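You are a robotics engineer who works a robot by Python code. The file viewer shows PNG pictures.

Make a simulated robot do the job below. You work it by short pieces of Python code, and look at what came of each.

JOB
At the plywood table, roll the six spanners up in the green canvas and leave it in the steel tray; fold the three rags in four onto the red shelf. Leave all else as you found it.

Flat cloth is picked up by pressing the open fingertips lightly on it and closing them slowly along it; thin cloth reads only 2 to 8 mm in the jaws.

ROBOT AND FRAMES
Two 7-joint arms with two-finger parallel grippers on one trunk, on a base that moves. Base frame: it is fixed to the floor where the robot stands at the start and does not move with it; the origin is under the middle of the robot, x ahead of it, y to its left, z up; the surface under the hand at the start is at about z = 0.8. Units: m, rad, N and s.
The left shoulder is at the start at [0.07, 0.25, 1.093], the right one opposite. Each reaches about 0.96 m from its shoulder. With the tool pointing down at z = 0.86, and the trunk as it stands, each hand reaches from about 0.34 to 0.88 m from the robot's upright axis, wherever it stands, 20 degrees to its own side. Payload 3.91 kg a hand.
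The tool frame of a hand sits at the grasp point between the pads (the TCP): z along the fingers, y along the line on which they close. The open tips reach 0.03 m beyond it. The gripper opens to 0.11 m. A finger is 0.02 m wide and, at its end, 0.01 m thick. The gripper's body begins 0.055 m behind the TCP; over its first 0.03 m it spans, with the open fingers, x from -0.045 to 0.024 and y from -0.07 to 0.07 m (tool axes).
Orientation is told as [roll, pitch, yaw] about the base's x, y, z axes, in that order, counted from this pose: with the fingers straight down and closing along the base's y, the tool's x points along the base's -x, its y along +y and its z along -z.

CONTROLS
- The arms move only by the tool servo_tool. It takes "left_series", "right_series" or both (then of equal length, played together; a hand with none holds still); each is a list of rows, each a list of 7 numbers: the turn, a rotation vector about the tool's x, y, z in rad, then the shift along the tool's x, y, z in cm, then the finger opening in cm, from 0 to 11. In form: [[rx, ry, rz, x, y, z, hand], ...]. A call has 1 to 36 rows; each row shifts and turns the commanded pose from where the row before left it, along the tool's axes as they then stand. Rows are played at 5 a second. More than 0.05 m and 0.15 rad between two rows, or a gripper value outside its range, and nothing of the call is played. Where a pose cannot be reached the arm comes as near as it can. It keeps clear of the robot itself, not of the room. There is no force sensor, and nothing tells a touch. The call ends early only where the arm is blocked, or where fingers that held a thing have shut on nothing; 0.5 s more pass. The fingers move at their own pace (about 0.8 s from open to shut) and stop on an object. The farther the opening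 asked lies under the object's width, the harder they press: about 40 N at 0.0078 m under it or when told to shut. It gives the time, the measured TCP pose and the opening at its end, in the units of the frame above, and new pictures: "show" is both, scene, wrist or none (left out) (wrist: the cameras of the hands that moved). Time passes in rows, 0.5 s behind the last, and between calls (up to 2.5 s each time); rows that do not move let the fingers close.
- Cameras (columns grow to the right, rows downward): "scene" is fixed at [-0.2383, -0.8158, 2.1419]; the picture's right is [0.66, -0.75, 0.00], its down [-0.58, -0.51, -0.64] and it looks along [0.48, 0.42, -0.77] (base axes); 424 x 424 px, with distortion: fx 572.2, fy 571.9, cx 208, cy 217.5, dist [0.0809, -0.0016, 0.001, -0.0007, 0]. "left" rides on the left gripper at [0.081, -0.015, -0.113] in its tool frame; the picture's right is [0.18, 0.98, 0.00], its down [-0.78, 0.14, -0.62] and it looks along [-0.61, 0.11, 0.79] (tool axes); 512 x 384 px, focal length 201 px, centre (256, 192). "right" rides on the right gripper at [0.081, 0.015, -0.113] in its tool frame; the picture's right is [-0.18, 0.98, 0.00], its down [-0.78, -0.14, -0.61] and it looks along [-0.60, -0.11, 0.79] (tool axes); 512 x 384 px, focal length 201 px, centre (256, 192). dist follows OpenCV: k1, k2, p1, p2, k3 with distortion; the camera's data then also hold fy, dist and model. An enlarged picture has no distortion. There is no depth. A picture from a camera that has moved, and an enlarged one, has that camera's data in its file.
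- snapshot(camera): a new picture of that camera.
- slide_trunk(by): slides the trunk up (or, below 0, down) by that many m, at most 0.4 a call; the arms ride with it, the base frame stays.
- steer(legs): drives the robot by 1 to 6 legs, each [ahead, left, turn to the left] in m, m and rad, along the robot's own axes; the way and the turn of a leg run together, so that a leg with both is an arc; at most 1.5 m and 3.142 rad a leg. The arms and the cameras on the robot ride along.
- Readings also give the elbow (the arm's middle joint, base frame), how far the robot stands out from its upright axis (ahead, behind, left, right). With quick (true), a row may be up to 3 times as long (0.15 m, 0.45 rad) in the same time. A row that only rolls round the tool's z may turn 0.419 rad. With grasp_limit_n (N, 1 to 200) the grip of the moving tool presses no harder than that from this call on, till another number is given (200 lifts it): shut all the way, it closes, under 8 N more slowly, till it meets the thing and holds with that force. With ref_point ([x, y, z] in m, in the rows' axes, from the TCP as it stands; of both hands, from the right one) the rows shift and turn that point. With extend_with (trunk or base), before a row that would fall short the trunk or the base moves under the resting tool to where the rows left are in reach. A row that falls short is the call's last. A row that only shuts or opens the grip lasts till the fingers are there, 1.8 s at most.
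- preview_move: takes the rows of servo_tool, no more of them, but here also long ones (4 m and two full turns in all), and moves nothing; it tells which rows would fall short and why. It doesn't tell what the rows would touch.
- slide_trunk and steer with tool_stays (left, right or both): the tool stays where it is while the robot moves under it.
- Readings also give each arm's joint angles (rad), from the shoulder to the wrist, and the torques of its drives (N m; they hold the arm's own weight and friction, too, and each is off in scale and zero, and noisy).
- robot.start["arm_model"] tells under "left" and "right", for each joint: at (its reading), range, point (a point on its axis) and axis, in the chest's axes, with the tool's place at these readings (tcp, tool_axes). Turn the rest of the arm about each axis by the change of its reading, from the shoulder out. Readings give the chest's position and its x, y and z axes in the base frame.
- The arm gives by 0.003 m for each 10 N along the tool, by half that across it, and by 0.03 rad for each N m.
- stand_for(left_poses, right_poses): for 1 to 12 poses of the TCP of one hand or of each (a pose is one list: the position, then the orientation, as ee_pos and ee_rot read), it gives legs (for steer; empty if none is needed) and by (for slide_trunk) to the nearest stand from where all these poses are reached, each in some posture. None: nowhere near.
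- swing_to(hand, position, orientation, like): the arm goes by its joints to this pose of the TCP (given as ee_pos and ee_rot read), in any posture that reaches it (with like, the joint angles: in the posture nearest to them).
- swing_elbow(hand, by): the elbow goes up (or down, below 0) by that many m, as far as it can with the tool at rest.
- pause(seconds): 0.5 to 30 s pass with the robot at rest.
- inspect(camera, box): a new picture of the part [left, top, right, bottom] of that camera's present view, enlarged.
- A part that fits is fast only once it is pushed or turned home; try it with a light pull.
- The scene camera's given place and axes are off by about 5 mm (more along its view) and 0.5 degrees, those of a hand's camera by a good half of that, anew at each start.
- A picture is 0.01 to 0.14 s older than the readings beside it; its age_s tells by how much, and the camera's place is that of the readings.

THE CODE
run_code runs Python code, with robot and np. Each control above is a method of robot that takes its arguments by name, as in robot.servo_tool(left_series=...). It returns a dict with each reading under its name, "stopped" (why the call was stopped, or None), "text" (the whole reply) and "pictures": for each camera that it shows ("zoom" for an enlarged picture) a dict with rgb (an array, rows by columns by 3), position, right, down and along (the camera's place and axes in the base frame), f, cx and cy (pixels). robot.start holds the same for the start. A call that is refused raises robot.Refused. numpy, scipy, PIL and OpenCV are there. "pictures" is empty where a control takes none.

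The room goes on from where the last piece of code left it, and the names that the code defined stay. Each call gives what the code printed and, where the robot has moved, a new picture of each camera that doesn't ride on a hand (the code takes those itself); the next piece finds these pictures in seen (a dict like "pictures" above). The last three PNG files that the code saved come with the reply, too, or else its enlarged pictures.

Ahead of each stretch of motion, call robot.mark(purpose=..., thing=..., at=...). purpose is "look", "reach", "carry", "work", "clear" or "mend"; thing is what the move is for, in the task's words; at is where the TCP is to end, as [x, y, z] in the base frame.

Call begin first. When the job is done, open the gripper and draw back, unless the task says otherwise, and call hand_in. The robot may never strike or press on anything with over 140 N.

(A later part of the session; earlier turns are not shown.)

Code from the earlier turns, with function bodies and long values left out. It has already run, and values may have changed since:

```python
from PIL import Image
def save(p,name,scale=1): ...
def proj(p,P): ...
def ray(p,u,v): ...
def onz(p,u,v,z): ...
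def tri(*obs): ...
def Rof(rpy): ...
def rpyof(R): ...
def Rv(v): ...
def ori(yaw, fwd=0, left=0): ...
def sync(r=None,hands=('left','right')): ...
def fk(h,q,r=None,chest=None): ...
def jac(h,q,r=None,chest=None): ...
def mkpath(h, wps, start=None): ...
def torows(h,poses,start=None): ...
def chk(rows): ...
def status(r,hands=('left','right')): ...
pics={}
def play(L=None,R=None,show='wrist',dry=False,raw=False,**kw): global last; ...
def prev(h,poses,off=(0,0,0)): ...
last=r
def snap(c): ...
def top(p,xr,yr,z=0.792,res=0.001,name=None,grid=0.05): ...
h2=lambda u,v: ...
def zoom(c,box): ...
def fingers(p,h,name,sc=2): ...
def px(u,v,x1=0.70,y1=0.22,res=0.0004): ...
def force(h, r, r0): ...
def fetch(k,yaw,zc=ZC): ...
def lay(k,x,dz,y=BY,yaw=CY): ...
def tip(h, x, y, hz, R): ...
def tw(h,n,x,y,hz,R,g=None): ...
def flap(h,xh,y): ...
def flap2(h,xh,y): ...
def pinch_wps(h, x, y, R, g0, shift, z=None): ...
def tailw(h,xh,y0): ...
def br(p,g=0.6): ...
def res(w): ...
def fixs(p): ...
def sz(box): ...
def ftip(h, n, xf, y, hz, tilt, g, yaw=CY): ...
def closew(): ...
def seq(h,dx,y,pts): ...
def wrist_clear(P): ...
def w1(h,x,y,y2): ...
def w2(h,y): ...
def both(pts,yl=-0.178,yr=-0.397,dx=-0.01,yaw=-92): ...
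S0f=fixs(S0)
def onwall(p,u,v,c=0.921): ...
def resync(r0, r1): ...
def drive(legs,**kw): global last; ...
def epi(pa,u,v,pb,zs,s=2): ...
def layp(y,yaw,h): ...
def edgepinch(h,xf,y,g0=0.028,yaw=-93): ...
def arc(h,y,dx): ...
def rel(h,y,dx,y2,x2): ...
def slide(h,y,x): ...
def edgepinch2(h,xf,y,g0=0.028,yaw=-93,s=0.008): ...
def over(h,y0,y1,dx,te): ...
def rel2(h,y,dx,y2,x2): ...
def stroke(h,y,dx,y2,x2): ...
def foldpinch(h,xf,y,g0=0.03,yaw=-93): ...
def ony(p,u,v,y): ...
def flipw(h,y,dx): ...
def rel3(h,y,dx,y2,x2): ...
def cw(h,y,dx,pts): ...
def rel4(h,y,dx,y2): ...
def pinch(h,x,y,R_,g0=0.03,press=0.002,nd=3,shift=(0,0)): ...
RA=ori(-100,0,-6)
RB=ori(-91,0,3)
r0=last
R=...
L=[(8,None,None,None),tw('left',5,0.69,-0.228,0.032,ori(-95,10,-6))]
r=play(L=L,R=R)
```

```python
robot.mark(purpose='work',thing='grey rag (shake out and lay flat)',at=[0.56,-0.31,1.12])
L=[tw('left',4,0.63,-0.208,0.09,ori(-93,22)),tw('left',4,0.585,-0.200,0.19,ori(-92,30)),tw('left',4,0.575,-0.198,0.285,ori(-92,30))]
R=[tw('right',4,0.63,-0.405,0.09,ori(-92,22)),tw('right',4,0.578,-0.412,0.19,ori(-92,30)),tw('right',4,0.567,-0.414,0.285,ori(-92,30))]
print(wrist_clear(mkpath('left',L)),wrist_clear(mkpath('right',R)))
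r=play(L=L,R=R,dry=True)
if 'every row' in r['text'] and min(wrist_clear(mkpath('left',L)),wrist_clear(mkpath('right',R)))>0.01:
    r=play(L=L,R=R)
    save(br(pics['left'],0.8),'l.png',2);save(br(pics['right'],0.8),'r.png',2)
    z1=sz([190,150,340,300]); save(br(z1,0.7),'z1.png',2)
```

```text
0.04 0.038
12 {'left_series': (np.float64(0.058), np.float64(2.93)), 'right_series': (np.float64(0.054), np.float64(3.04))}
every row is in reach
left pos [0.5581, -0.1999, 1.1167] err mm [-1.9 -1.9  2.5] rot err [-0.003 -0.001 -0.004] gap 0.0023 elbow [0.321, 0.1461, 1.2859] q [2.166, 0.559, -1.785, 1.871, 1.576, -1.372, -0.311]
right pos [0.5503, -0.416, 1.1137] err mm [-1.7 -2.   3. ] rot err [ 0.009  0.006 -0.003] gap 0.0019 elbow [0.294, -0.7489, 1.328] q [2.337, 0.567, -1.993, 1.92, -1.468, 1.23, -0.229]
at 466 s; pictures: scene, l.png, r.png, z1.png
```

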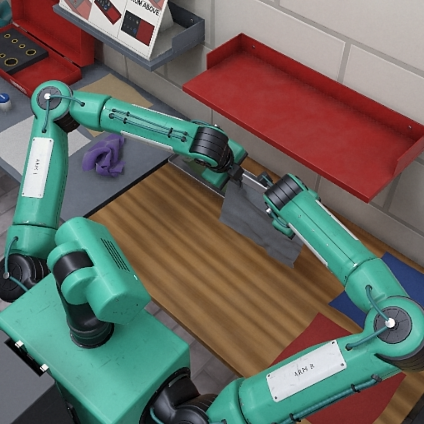

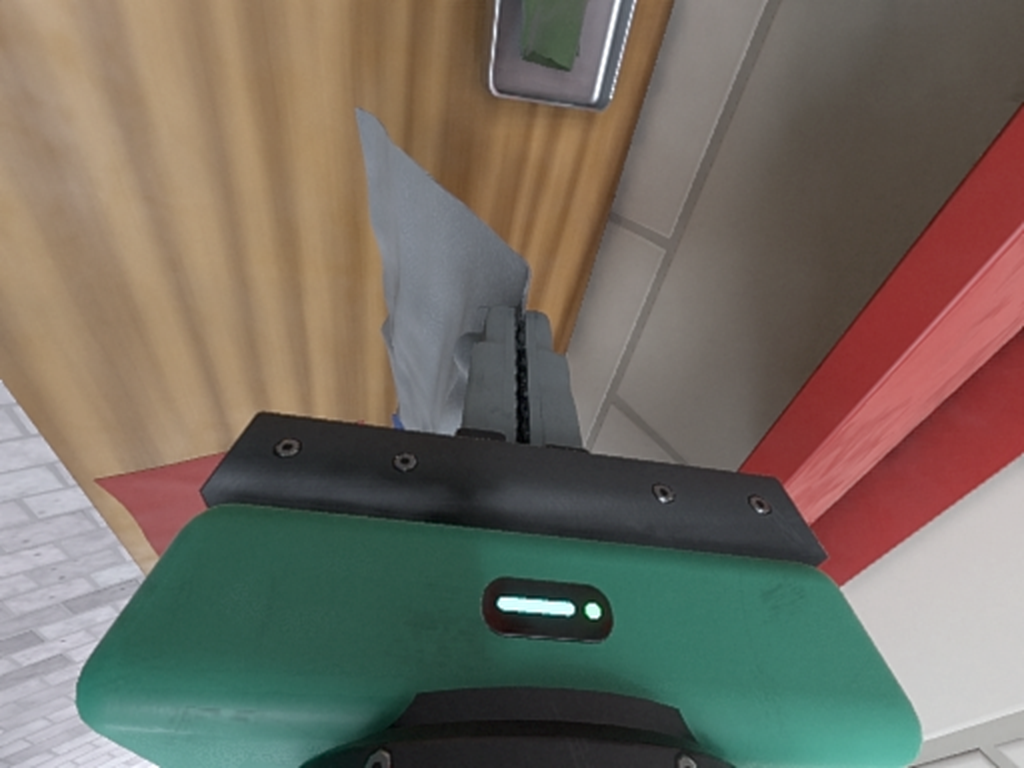

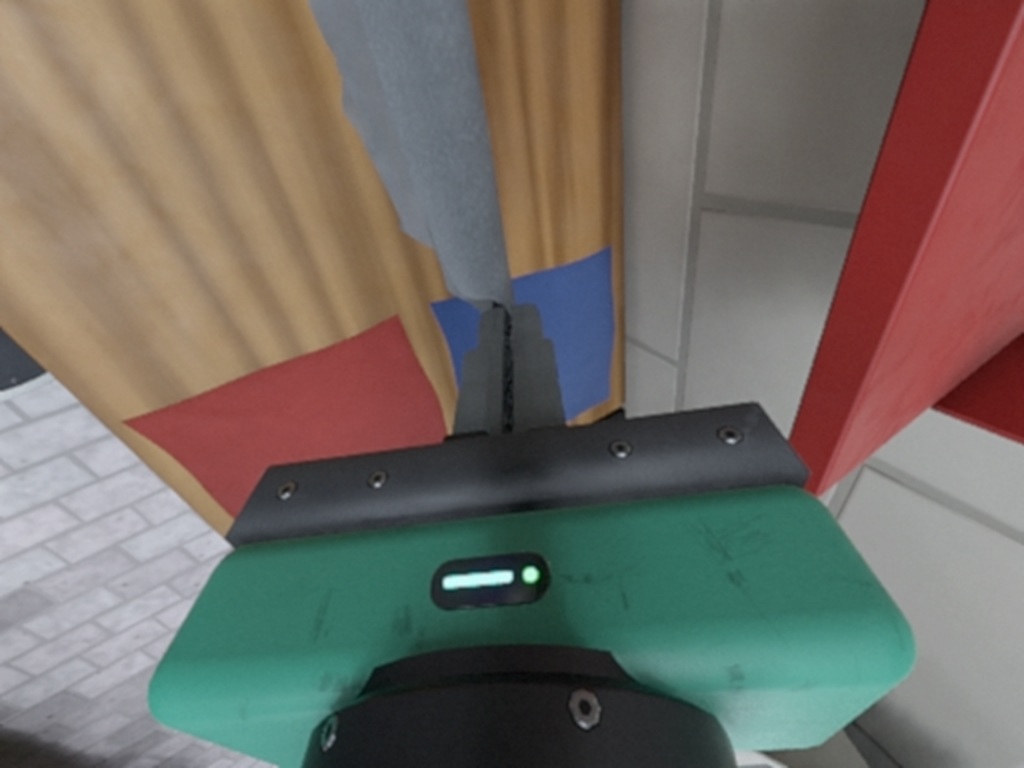

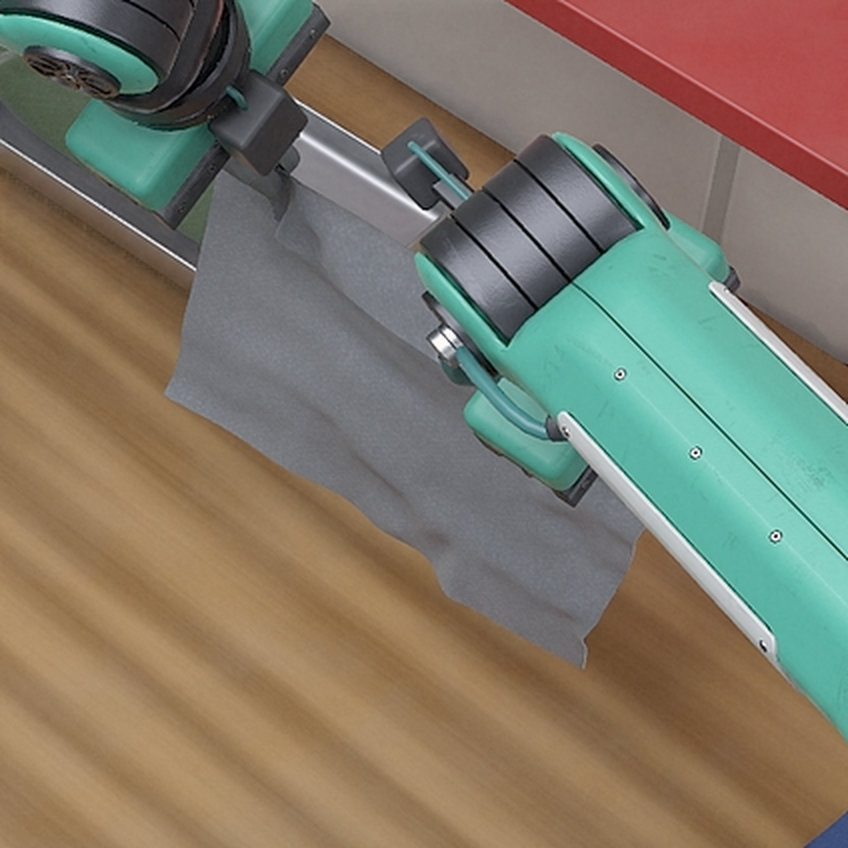

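```python
def layg(h,y,dx):
    pts=[(3,0.605,0.245,30),(2,0.595,0.222,30),(7,0.465,0.10,27),(4,0.395,0.032,25),(3,0.366,0.009,25)]
    return [tw(h,n,x+dx,y,hz,ori(-92,t)) for n,x,hz,t in pts]
L=layg('left',-0.195,0);R=layg('right',-0.415,-0.008)
print(wrist_clear(mkpath('left',L)),wrist_clear(mkpath('right',R)))
r=play(L=L,R=R,dry=True)
if 'every row' in r['text']:
    r=play(L=L,R=R)
    save(br(pics['left'],0.8),'l.png',2);save(br(pics['right'],0.8),'r.png',2)
    z1=sz([170,180,320,330]); save(br(z1,0.7),'z1.png',2)
```

```text
0.037 0.045
19 {'left_series': (np.float64(0.009), np.float64(2.89)), 'right_series': (np.float64(0.009), np.float64(2.89))}
every row is in reach
left pos [0.3529, -0.1945, 0.8429] err mm [-0.4  0.5  3.5] rot err [-0.005 -0.004 -0.007] gap 0.0023 elbow [0.383, 0.1291, 1.1579] q [1.775, 0.504, -2.068, 2.487, 0.942, -1.381, 0.476]
right pos [0.3454, -0.4135, 0.8397] err mm [0.1 1.5 3.8] rot err [ 0.004  0.003 -0.007] gap 0.0019 elbow [0.3899, -0.6969, 1.215] q [1.936, 0.419, -2.238, 2.515, -2.199, 1.246, 0.707]
at 471 s; pictures: scene, l.png, r.png, z1.png
```

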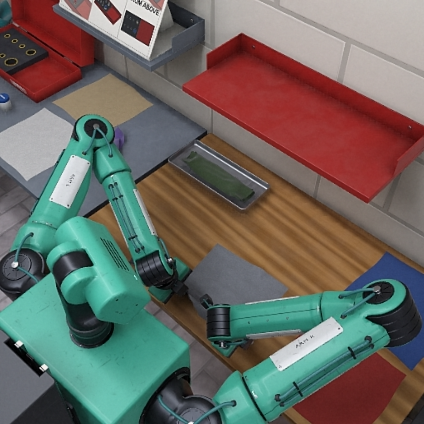

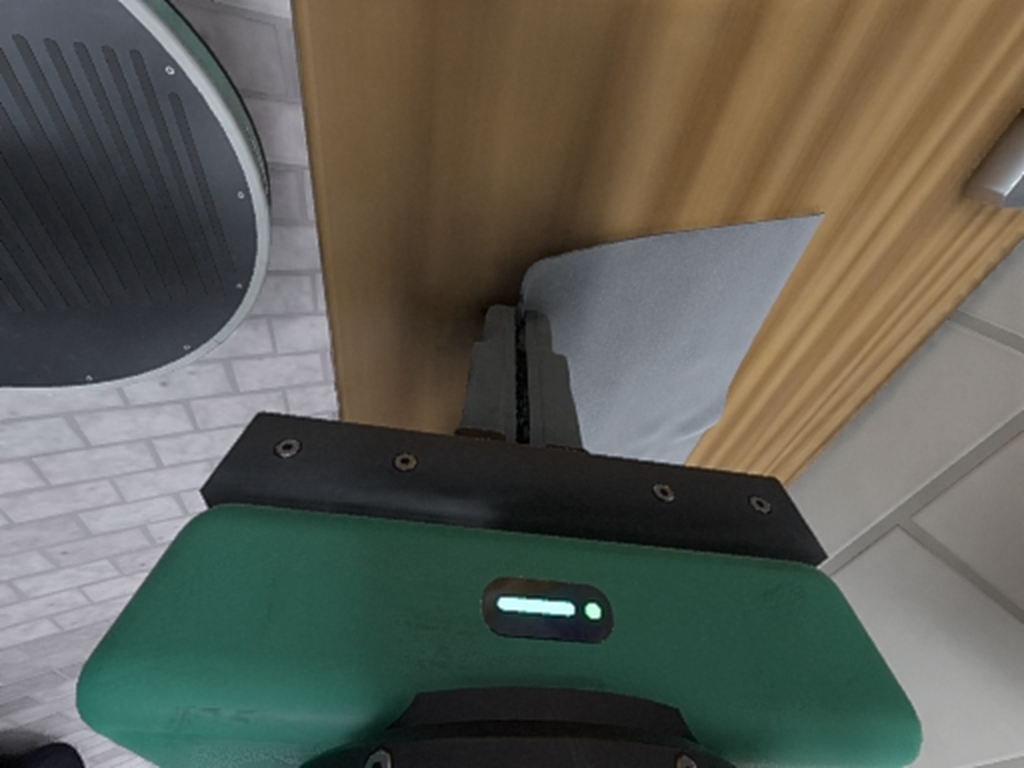

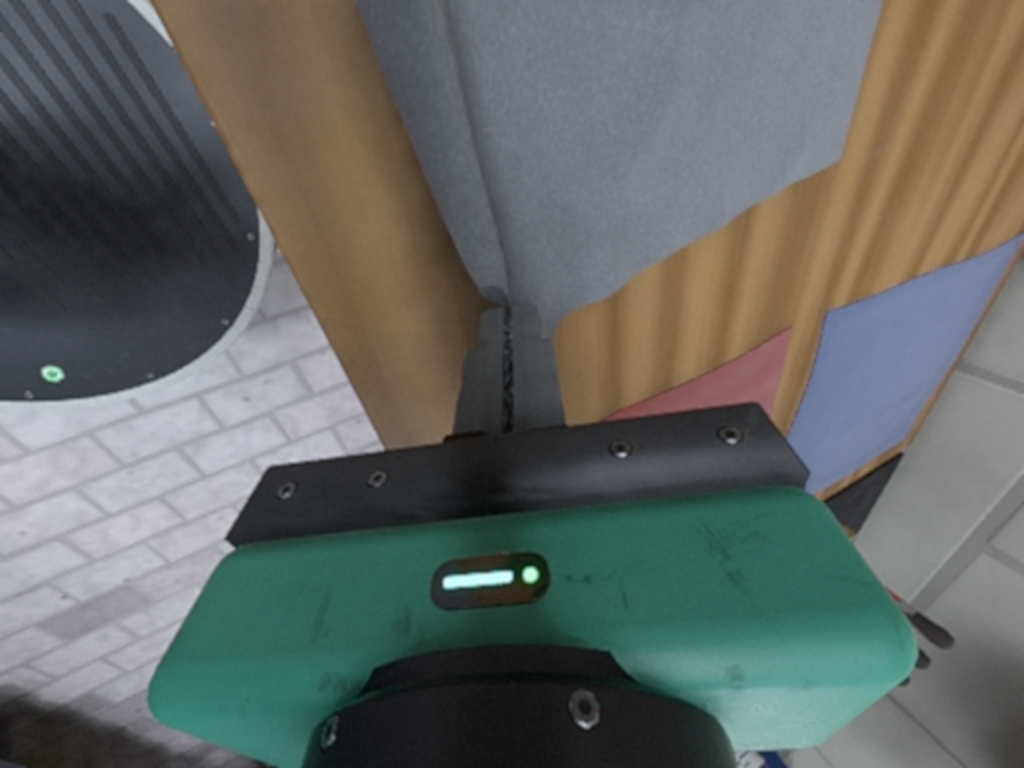

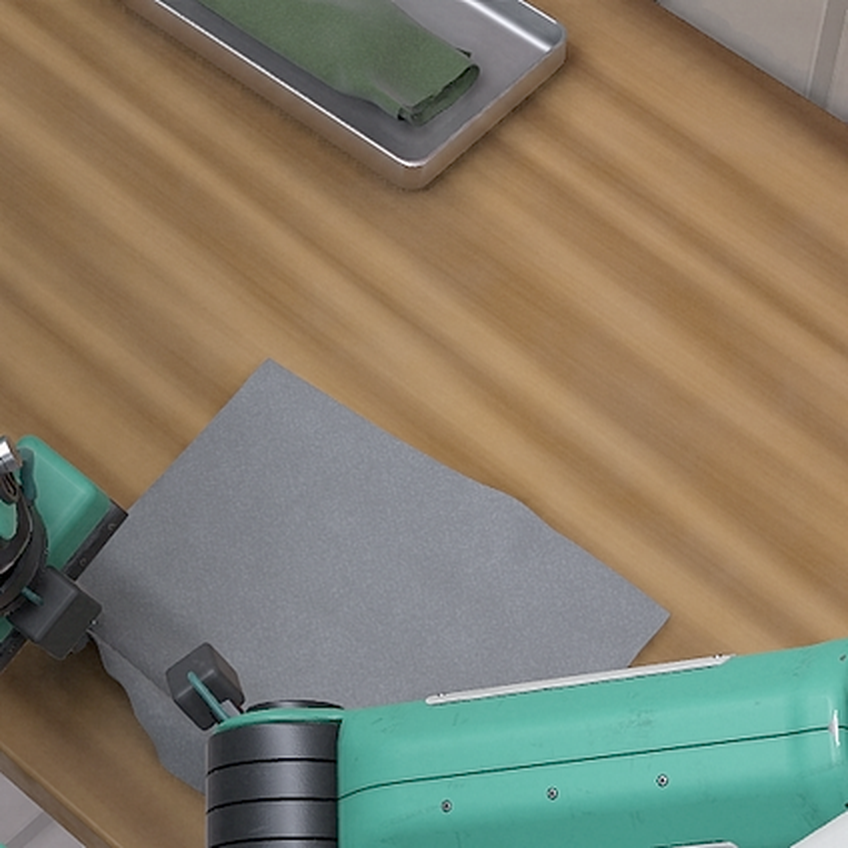

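```python
robot.mark(purpose='reach',thing='grey rag (middle line)',at=[0.46,-0.31,0.92])
L=[tw('left',2,0.360,-0.193,0.004,ori(-92,18),0.016),tw('left',3,0.335,-0.178,0.002,ori(-92,6),0.018),tw('left',3,0.34,-0.185,0.05,ori(-80,2),0.025),tw('left',10,0.36,-0.305,0.09,ori(-2,0),0.032)]
R=[tw('right',2,0.352,-0.417,0.004,ori(-92,18),0.016),tw('right',3,0.327,-0.432,0.002,ori(-92,6),0.018),tw('right',3,0.345,-0.43,0.05,ori(-104,2),0.025),tw('right',4,0.47,-0.40,0.08,ori(-135,3),0.03),tw('right',6,0.565,-0.315,0.09,ori(-182,5),0.032)]
print(wrist_clear(mkpath('right',R)))
r=play(L=L,R=R,dry=True)
if 'every row' in r['text']:
    r=play(L=L,R=R)
    top(br(pics['left'],0.8),(0.28,0.64),(-0.49,-0.13),z=0.801,res=0.0004,name='t.png',grid=0.02)
    top(br(pics['right'],0.8),(0.28,0.64),(-0.49,-0.13),z=0.801,res=0.0004,name='t2.png',grid=0.02)
    z1=sz([160,200,320,360]); top(br(z1,0.8),(0.28,0.64),(-0.49,-0.13),z=0.801,res=0.0004,name='t0.png',grid=0.02)
```

```text
0.056
18 {'left_series': (np.float64(0.136), np.float64(2.19)), 'right_series': (np.float64(0.137), np.float64(3.98))}
every row is in reach
left pos [0.359, -0.3039, 0.9246] err mm [-1.   1.1  1.4] rot err [ 0.     0.003 -0.003] gap 0.0315 elbow [0.3951, 0.0471, 1.2289] q [1.941, 0.29, -1.848, 2.124, 1.796, -1.251, 1.702]
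right pos [0.5618, -0.3178, 0.9211] err mm [-0.6 -2.8  1.5] rot err [ 0.004  0.001 -0.008] gap 0.0317 elbow [0.3951, -0.6282, 1.255] q [2.021, 0.243, -2.117, 1.635, -1.211, 1.119, 1.264]
at 476 s; pictures: scene, t.png, t2.png, t0.png
```

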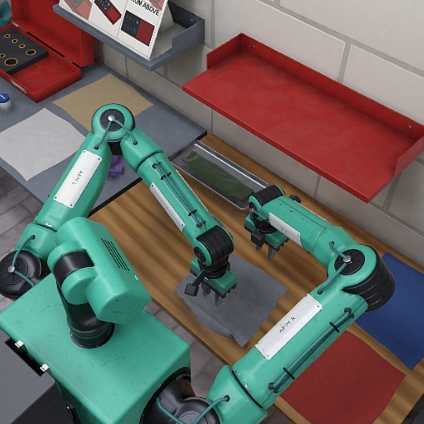

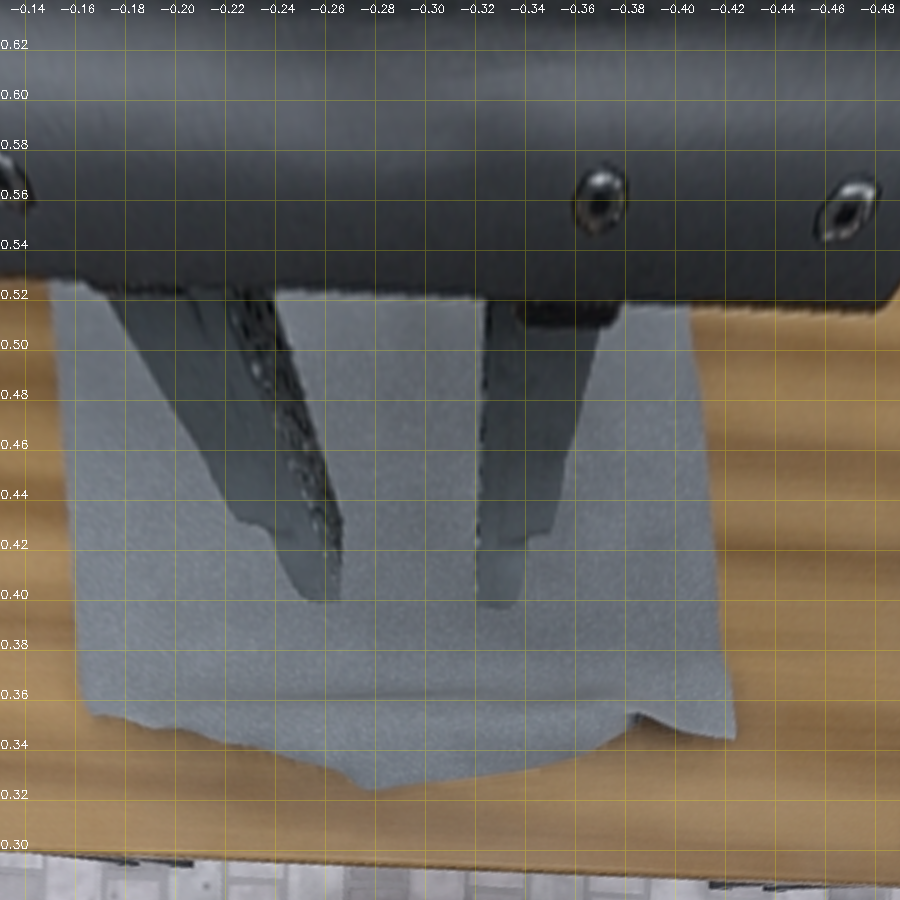

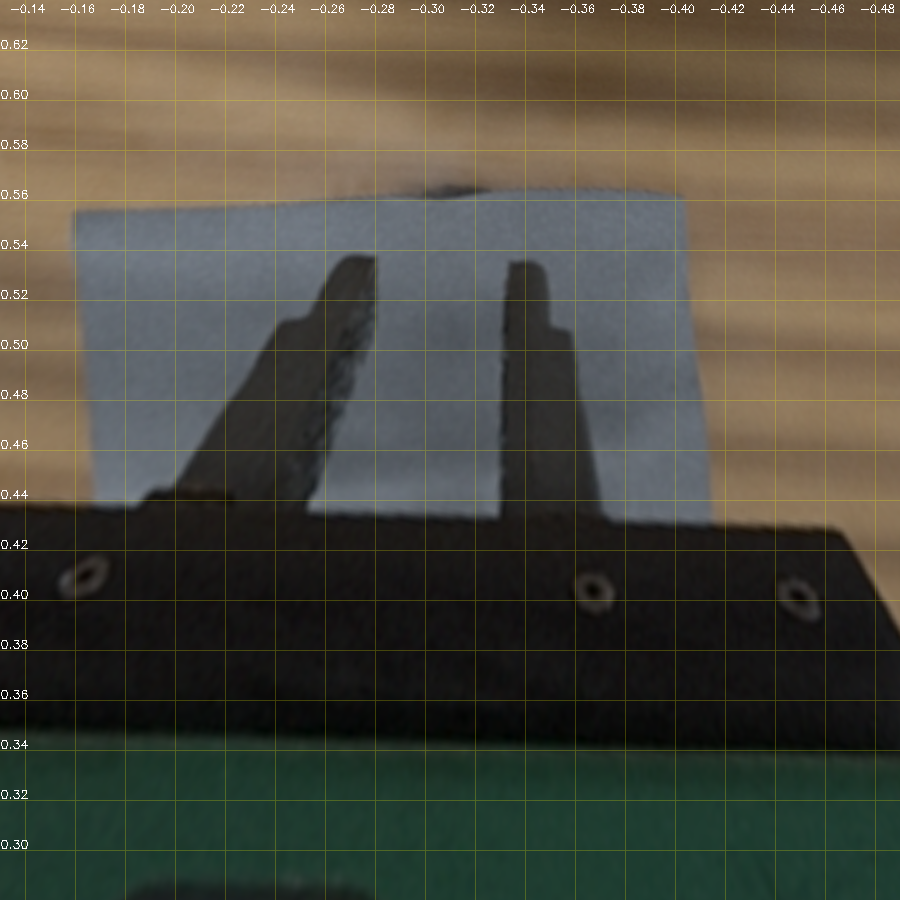

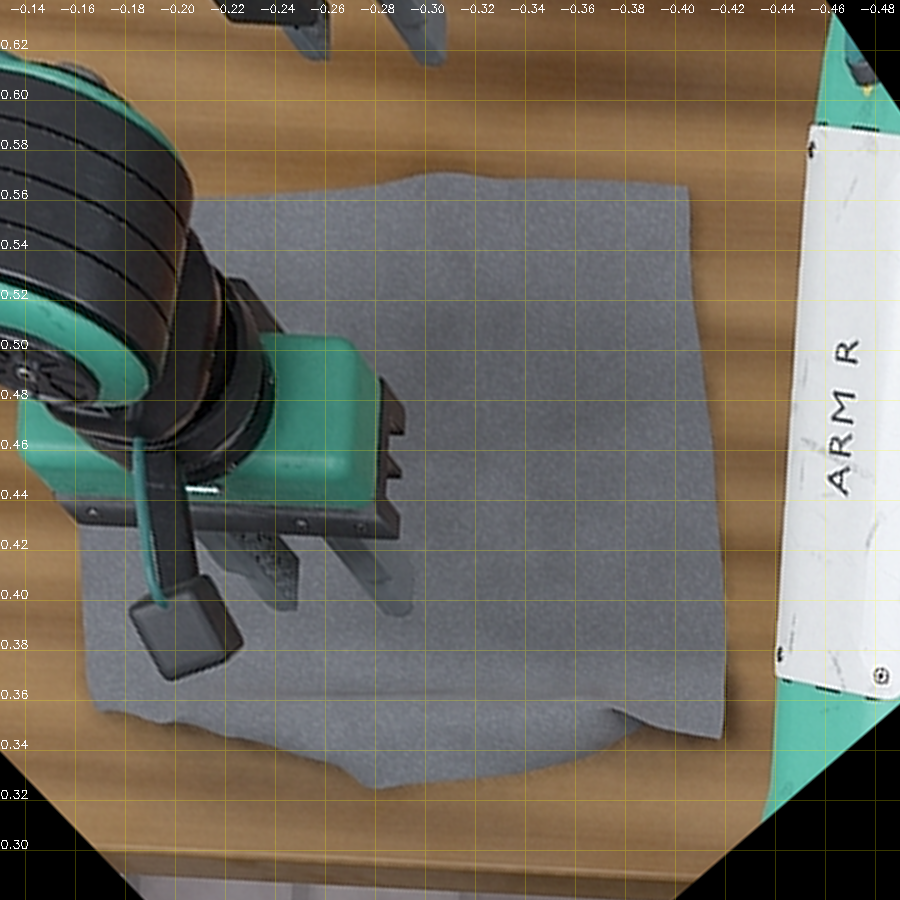

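```python
save(br(pics['left'],0.8),'l.png',2)
za=sz([168,270,218,330]); save(br(za,0.7),'za.png',2)
zb=sz([205,305,260,355]); save(br(zb,0.7),'zb.png',2)
```

```text
at 476 s; pictures: l.png, za.png, zb.png
```

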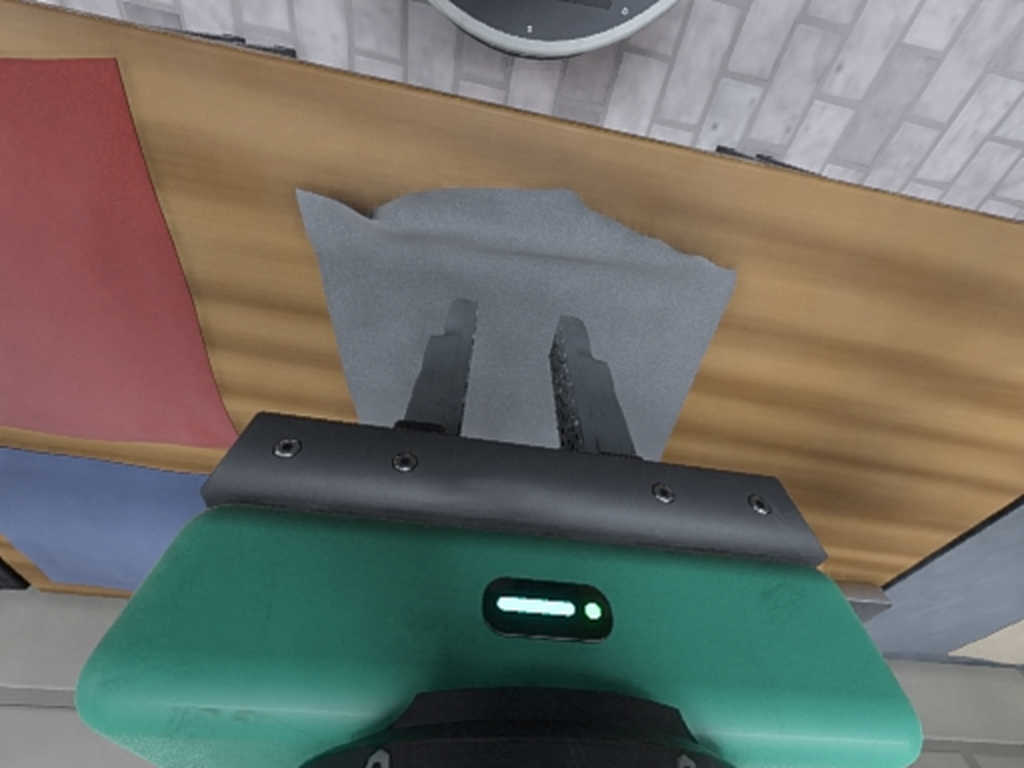

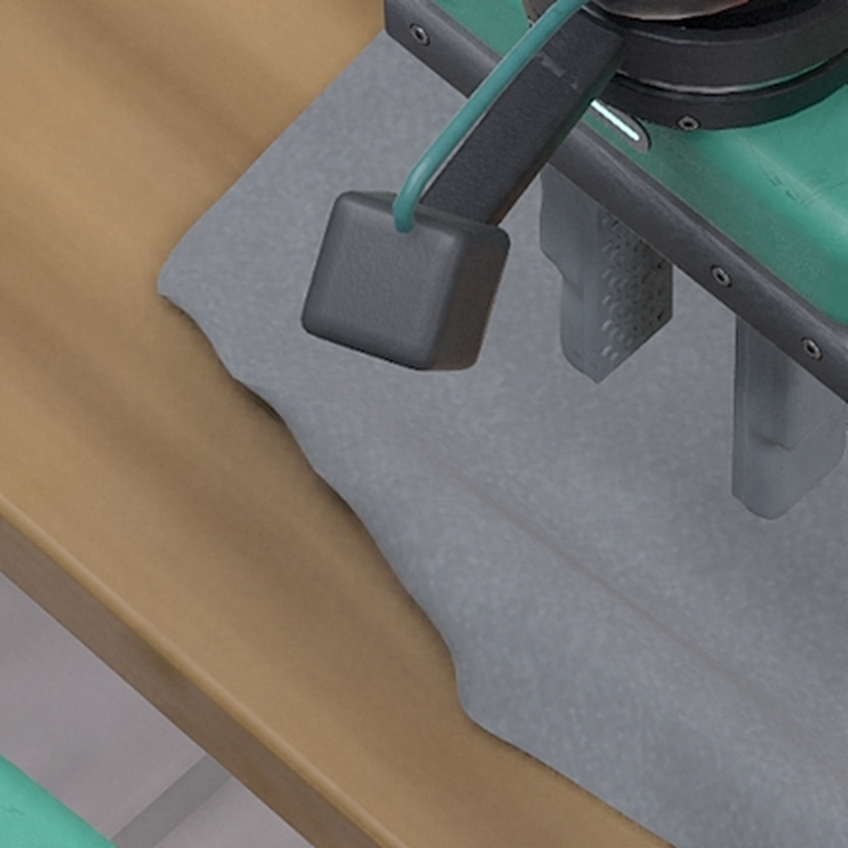

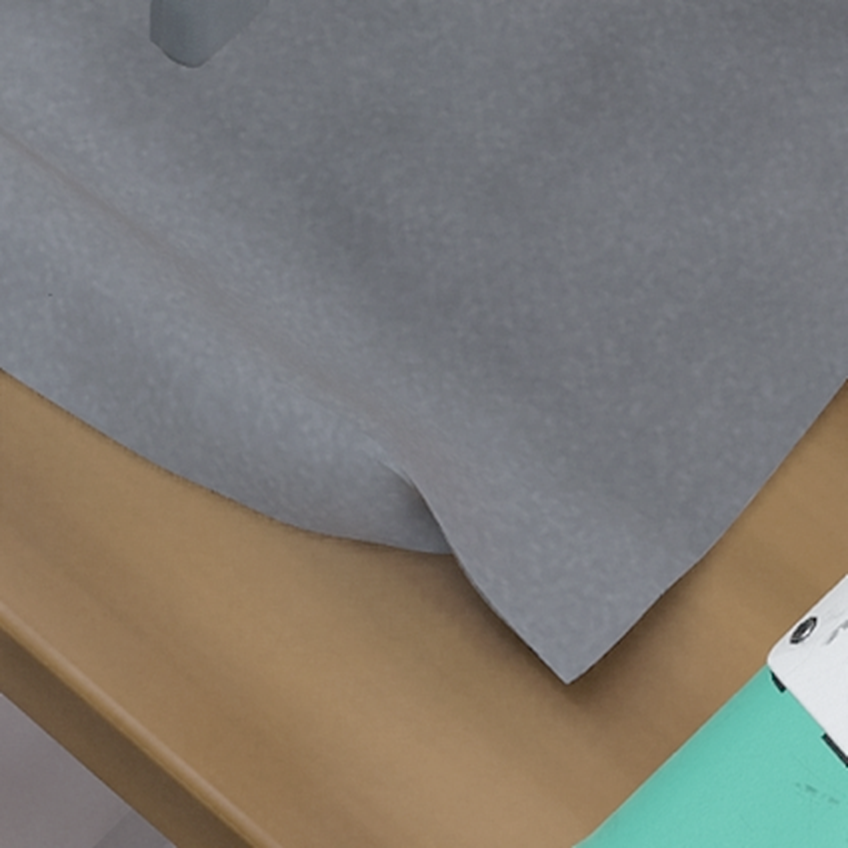

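```python
RL=ori(-87);RR=ori(-267)
L=[tw('left',10,0.436,-0.178,0.04,RL,0.032),tw('left',3,0.438,-0.178,0.006,RL,0.032),tw('left',2,0.438,-0.178,-0.003,RL,0.032)]
R=[tw('right',10,0.446,-0.392,0.04,RR,0.032),tw('right',3,0.444,-0.392,0.006,RR,0.032),tw('right',2,0.444,-0.392,-0.003,RR,0.032)]
r0=last
r=play(L=L,R=R,dry=True)
```

```text
15 {'left_series': (np.float64(0.148), np.float64(2.51)), 'right_series': (np.float64(0.149), np.float64(2.35))}
every row is in reach
at 476 s; pictures: scene
```

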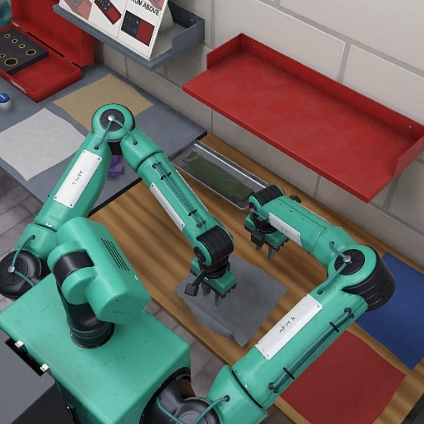

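```python
import inspect as _i
print(L); print(R)
p=snap('scene'); save(p,'scene.png',2)
```

```text
[(10, array([ 0.436 , -0.178 ,  0.8732]), array([[-0.05233596,  0.99862953,  0.        ],
       [ 0.99862953,  0.05233596,  0.        ],
       [ 0.        ,  0.        , -1.        ]]), 0.032), (3, array([ 0.438 , -0.178 ,  0.8392]), array([[-0.05233596,  0.99862953,  0.        ],
       [ 0.99862953,  0.05233596,  0.        ],
       [ 0.        ,  0.        , -1.        ]]), 0.032), (2, array([ 0.438 , -0.178 ,  0.8302]), array([[-0.05233596,  0.99862953,  0.        ],
       [ 0.99862953,  0.05233596,  0.        ],
       [ 0.        ,  0.        , -1.        ]]), 0.032)]
[(10, array([ 0.446 , -0.392 ,  0.8697]), array([[ 0.05233596, -0.99862953,  0.        ],
       [-0.99862953, -0.05233596,  0.        ],
       [ 0.        ,  0.        , -1.        ]]), 0.032), (3, array([ 0.444 , -0.392 ,  0.8357]), array([[ 0.05233596, -0.99862953,  0.        ],
       [-0.99862953, -0.05233596,  0.        ],
       [ 0.        ,  0.        , -1.        ]]), 0.032), (2, array([ 0.444 , -0.392 ,  0.8267]), array([[ 0.05233596, -0.99862953,  0.        ],
       [-0.99862953, -0.05233596,  0.        ],
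       [ 0.        ,  0.        , -1.        ]]), 0.032)]
at 476 s; pictures: scene.png
```

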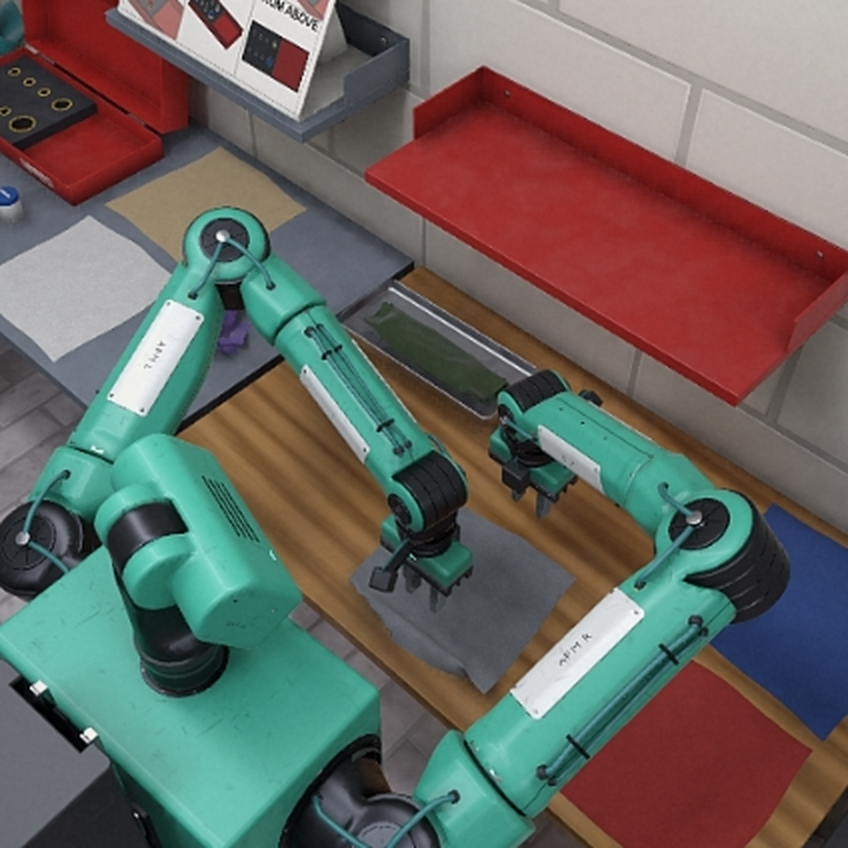

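```python
pl=snap('left');pr=snap('right')
top(pl,(0.26,0.62),(-0.48,-0.10),z=0.801,res=0.0006,name='tl.png')
top(pr,(0.26,0.62),(-0.48,-0.10),z=0.801,res=0.0006,name='tr.png')
ps=sz([150,230,310,370]);top(ps,(0.26,0.62),(-0.48,-0.10),z=0.801,res=0.0006,name='ts.png')
```

```text
at 476 s; pictures: tl.png, tr.png, ts.png
```

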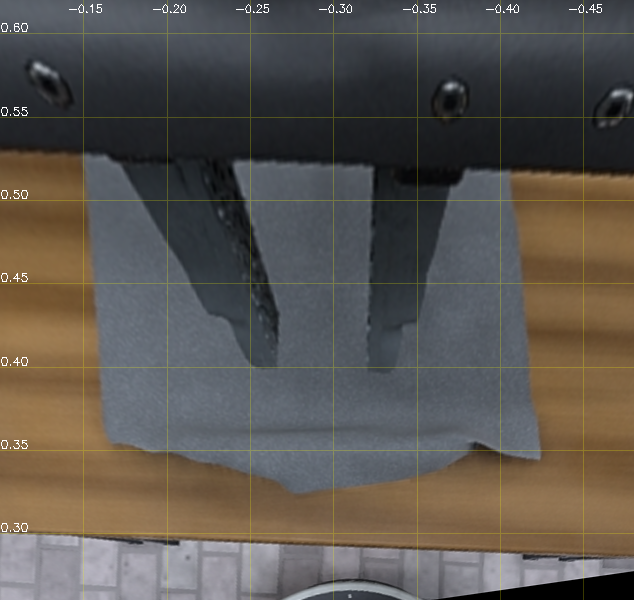

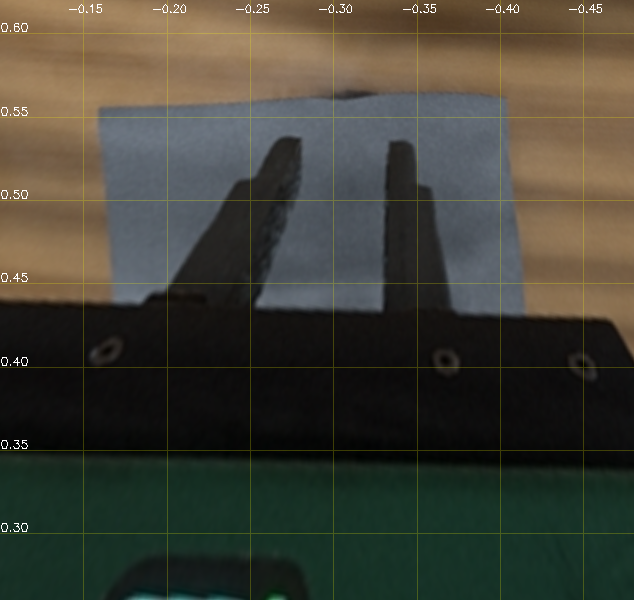

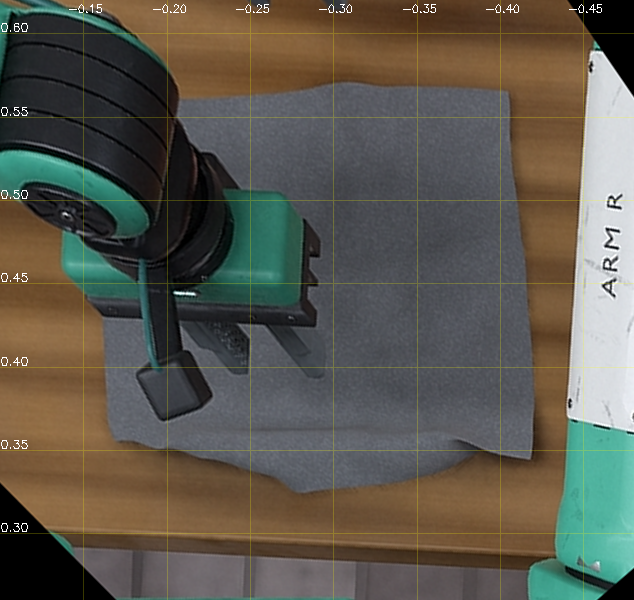

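```python
print(proj(pl,np.array([[0.325,-0.278,0.801],[0.35,-0.165,0.801],[0.345,-0.42,0.801]])))
z=zoom('left',[180,170,340,290]);save(br(z,0.7),'z1.png',2) if isinstance(br(z,0.7),dict) else Image.fromarray(br(z,0.7)).save('z1.png')
z2=sz([170,290,260,360]);save(z2,'z2.png',2)
import os;print(sorted(os.listdir('.')))
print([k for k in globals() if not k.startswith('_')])
```

```text
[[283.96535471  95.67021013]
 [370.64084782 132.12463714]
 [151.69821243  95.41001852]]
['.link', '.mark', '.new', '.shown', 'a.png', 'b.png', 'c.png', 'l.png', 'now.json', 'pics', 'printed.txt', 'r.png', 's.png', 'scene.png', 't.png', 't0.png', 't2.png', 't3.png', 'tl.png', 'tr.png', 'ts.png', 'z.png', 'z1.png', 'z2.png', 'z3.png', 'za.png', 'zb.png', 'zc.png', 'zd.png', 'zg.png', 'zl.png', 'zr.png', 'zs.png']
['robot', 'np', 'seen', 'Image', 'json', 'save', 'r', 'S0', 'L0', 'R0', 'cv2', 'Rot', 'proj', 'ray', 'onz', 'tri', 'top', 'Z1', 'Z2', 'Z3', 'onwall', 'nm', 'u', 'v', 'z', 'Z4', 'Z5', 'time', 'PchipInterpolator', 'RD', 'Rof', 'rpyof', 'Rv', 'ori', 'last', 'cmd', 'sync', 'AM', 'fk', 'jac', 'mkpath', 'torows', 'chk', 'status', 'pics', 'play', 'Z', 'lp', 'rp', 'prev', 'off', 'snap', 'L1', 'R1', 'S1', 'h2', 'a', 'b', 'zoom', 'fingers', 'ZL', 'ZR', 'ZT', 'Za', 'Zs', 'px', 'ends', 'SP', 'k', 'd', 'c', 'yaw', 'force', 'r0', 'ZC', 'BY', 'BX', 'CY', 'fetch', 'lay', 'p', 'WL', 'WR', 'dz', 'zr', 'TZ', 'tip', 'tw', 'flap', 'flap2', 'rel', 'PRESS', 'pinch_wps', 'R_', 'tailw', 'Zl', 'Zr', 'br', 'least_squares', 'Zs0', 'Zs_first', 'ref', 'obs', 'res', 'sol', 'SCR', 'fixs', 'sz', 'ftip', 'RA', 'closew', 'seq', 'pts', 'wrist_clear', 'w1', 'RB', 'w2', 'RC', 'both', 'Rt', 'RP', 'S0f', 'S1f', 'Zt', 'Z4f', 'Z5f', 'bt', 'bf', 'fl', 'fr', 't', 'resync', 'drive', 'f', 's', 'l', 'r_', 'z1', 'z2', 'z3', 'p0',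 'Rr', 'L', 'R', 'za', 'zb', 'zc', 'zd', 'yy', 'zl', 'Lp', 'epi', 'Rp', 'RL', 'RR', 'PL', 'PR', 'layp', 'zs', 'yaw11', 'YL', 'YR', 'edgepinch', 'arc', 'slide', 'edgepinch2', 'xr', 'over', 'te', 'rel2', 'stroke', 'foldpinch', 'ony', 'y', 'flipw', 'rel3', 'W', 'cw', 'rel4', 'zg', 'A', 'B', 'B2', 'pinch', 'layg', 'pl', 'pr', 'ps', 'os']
at 476 s; pictures: z1.png, z2.png
```

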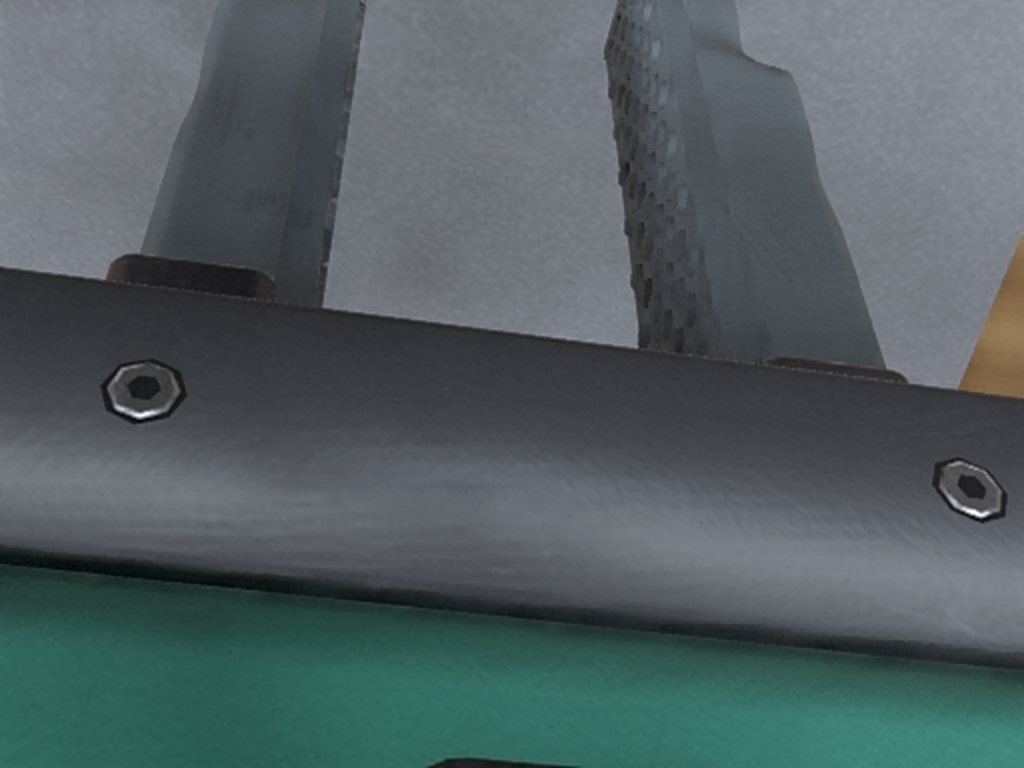

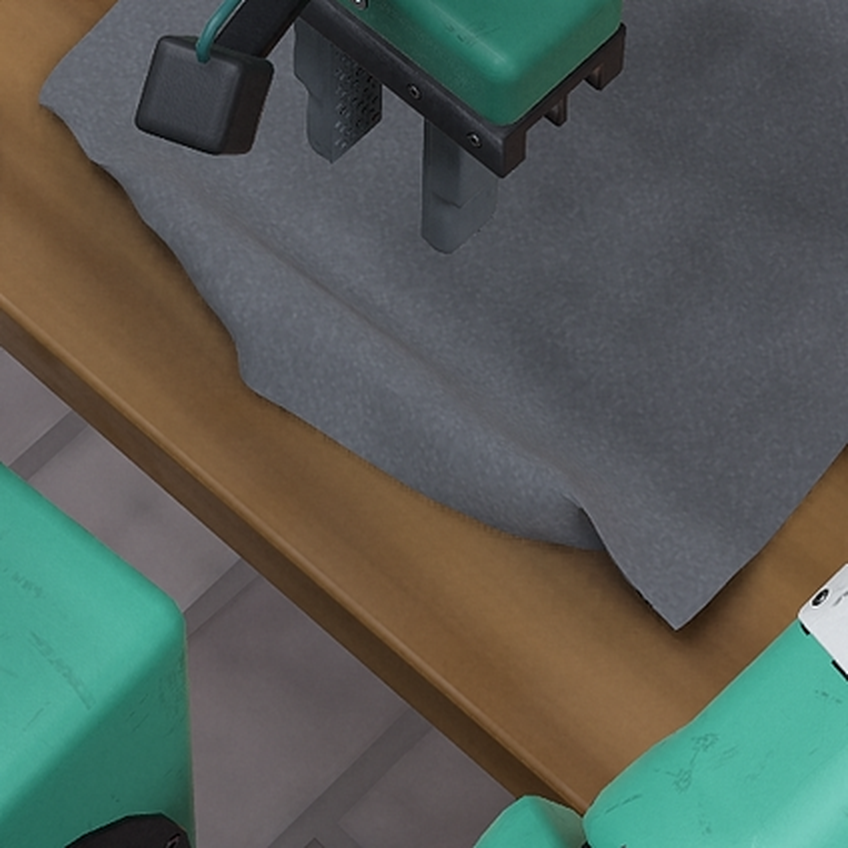

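```python
top(S0f,(0.25,0.92),(-0.85,-0.1),z=0.801,res=0.0008,name='t0.png')
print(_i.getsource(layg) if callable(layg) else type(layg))
for nm_ in ['Z1','Z2','Z3','Z4','Z5','ZC','Zs_first','Zs0','zg']:
    o=globals()[nm_]
    if isinstance(o,dict) and 'rgb' in o: print(nm_,o['rgb'].shape,np.round(o['position'],2),round(o['f']),onz(o,o['rgb'].shape[1]/2,o['rgb'].shape[0]/2,0.8).round(2) if True else '')
```

```text
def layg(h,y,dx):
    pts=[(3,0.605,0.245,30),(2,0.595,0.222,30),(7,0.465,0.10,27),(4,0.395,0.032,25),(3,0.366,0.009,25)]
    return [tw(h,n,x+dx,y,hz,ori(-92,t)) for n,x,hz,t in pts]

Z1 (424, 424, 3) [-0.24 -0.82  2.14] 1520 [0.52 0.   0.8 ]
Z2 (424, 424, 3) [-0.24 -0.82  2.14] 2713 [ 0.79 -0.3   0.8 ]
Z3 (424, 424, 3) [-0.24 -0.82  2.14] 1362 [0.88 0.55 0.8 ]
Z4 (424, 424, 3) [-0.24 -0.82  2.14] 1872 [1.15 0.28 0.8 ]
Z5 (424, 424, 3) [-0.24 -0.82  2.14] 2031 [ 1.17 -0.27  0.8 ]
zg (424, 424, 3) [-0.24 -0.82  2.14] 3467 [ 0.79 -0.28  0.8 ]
at 476 s; pictures: t0.png
```

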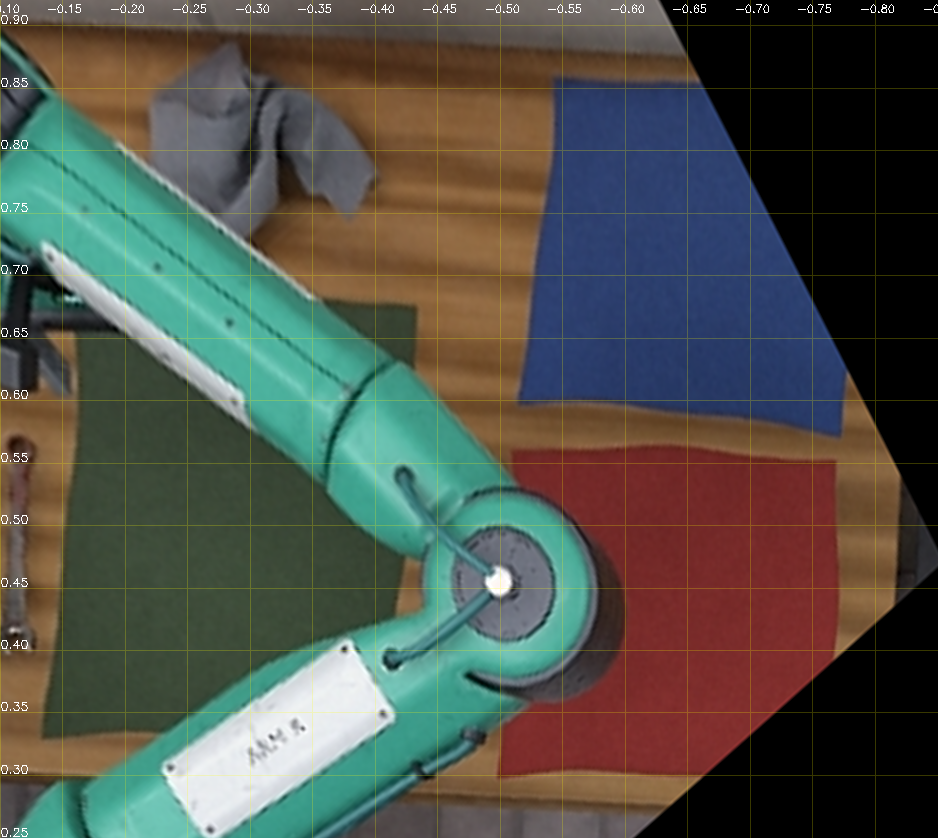

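```python
robot.mark(purpose='reach',thing='grey rag, middle line',at=[0.433,-0.285,0.829])
L=[tw('left',10,0.429,-0.178,0.04,RL,0.032),tw('left',3,0.430,-0.178,0.006,RL,0.032),tw('left',2,0.430,-0.178,-0.003,RL,0.032)]
R=[tw('right',10,0.439,-0.392,0.04,RR,0.032),tw('right',3,0.438,-0.392,0.006,RR,0.032),tw('right',2,0.438,-0.392,-0.003,RR,0.032)]
r=play(L=L,R=R,dry=True)
if 'every row' in r['text']:
    r0=last;r=play(L=L,R=R)
    save(pics['left'],'l.png',2);save(pics['right'],'r.png',2)
```

```text
15 {'left_series': (np.float64(0.148), np.float64(2.47)), 'right_series': (np.float64(0.149), np.float64(2.47))}
every row is in reach
left pos [0.4293, -0.1775, 0.8341] err mm [-0.7  0.5  3.9] rot err [ 0.004 -0.002 -0.004] gap 0.0315 elbow [0.3629, 0.1672, 1.144] q [1.74, 0.616, -1.963, 2.096, 1.539, -1.251, -0.073]
right pos [0.4362, -0.3935, 0.8309] err mm [-1.8 -1.5  4.2] rot err [ 0.003  0.005 -0.003] gap 0.0317 elbow [0.3769, -0.6579, 1.277] q [2.103, 0.309, -2.405, 2.053, -1.314, 0.794, 2.95]
at 479 s; pictures: scene, l.png, r.png
```

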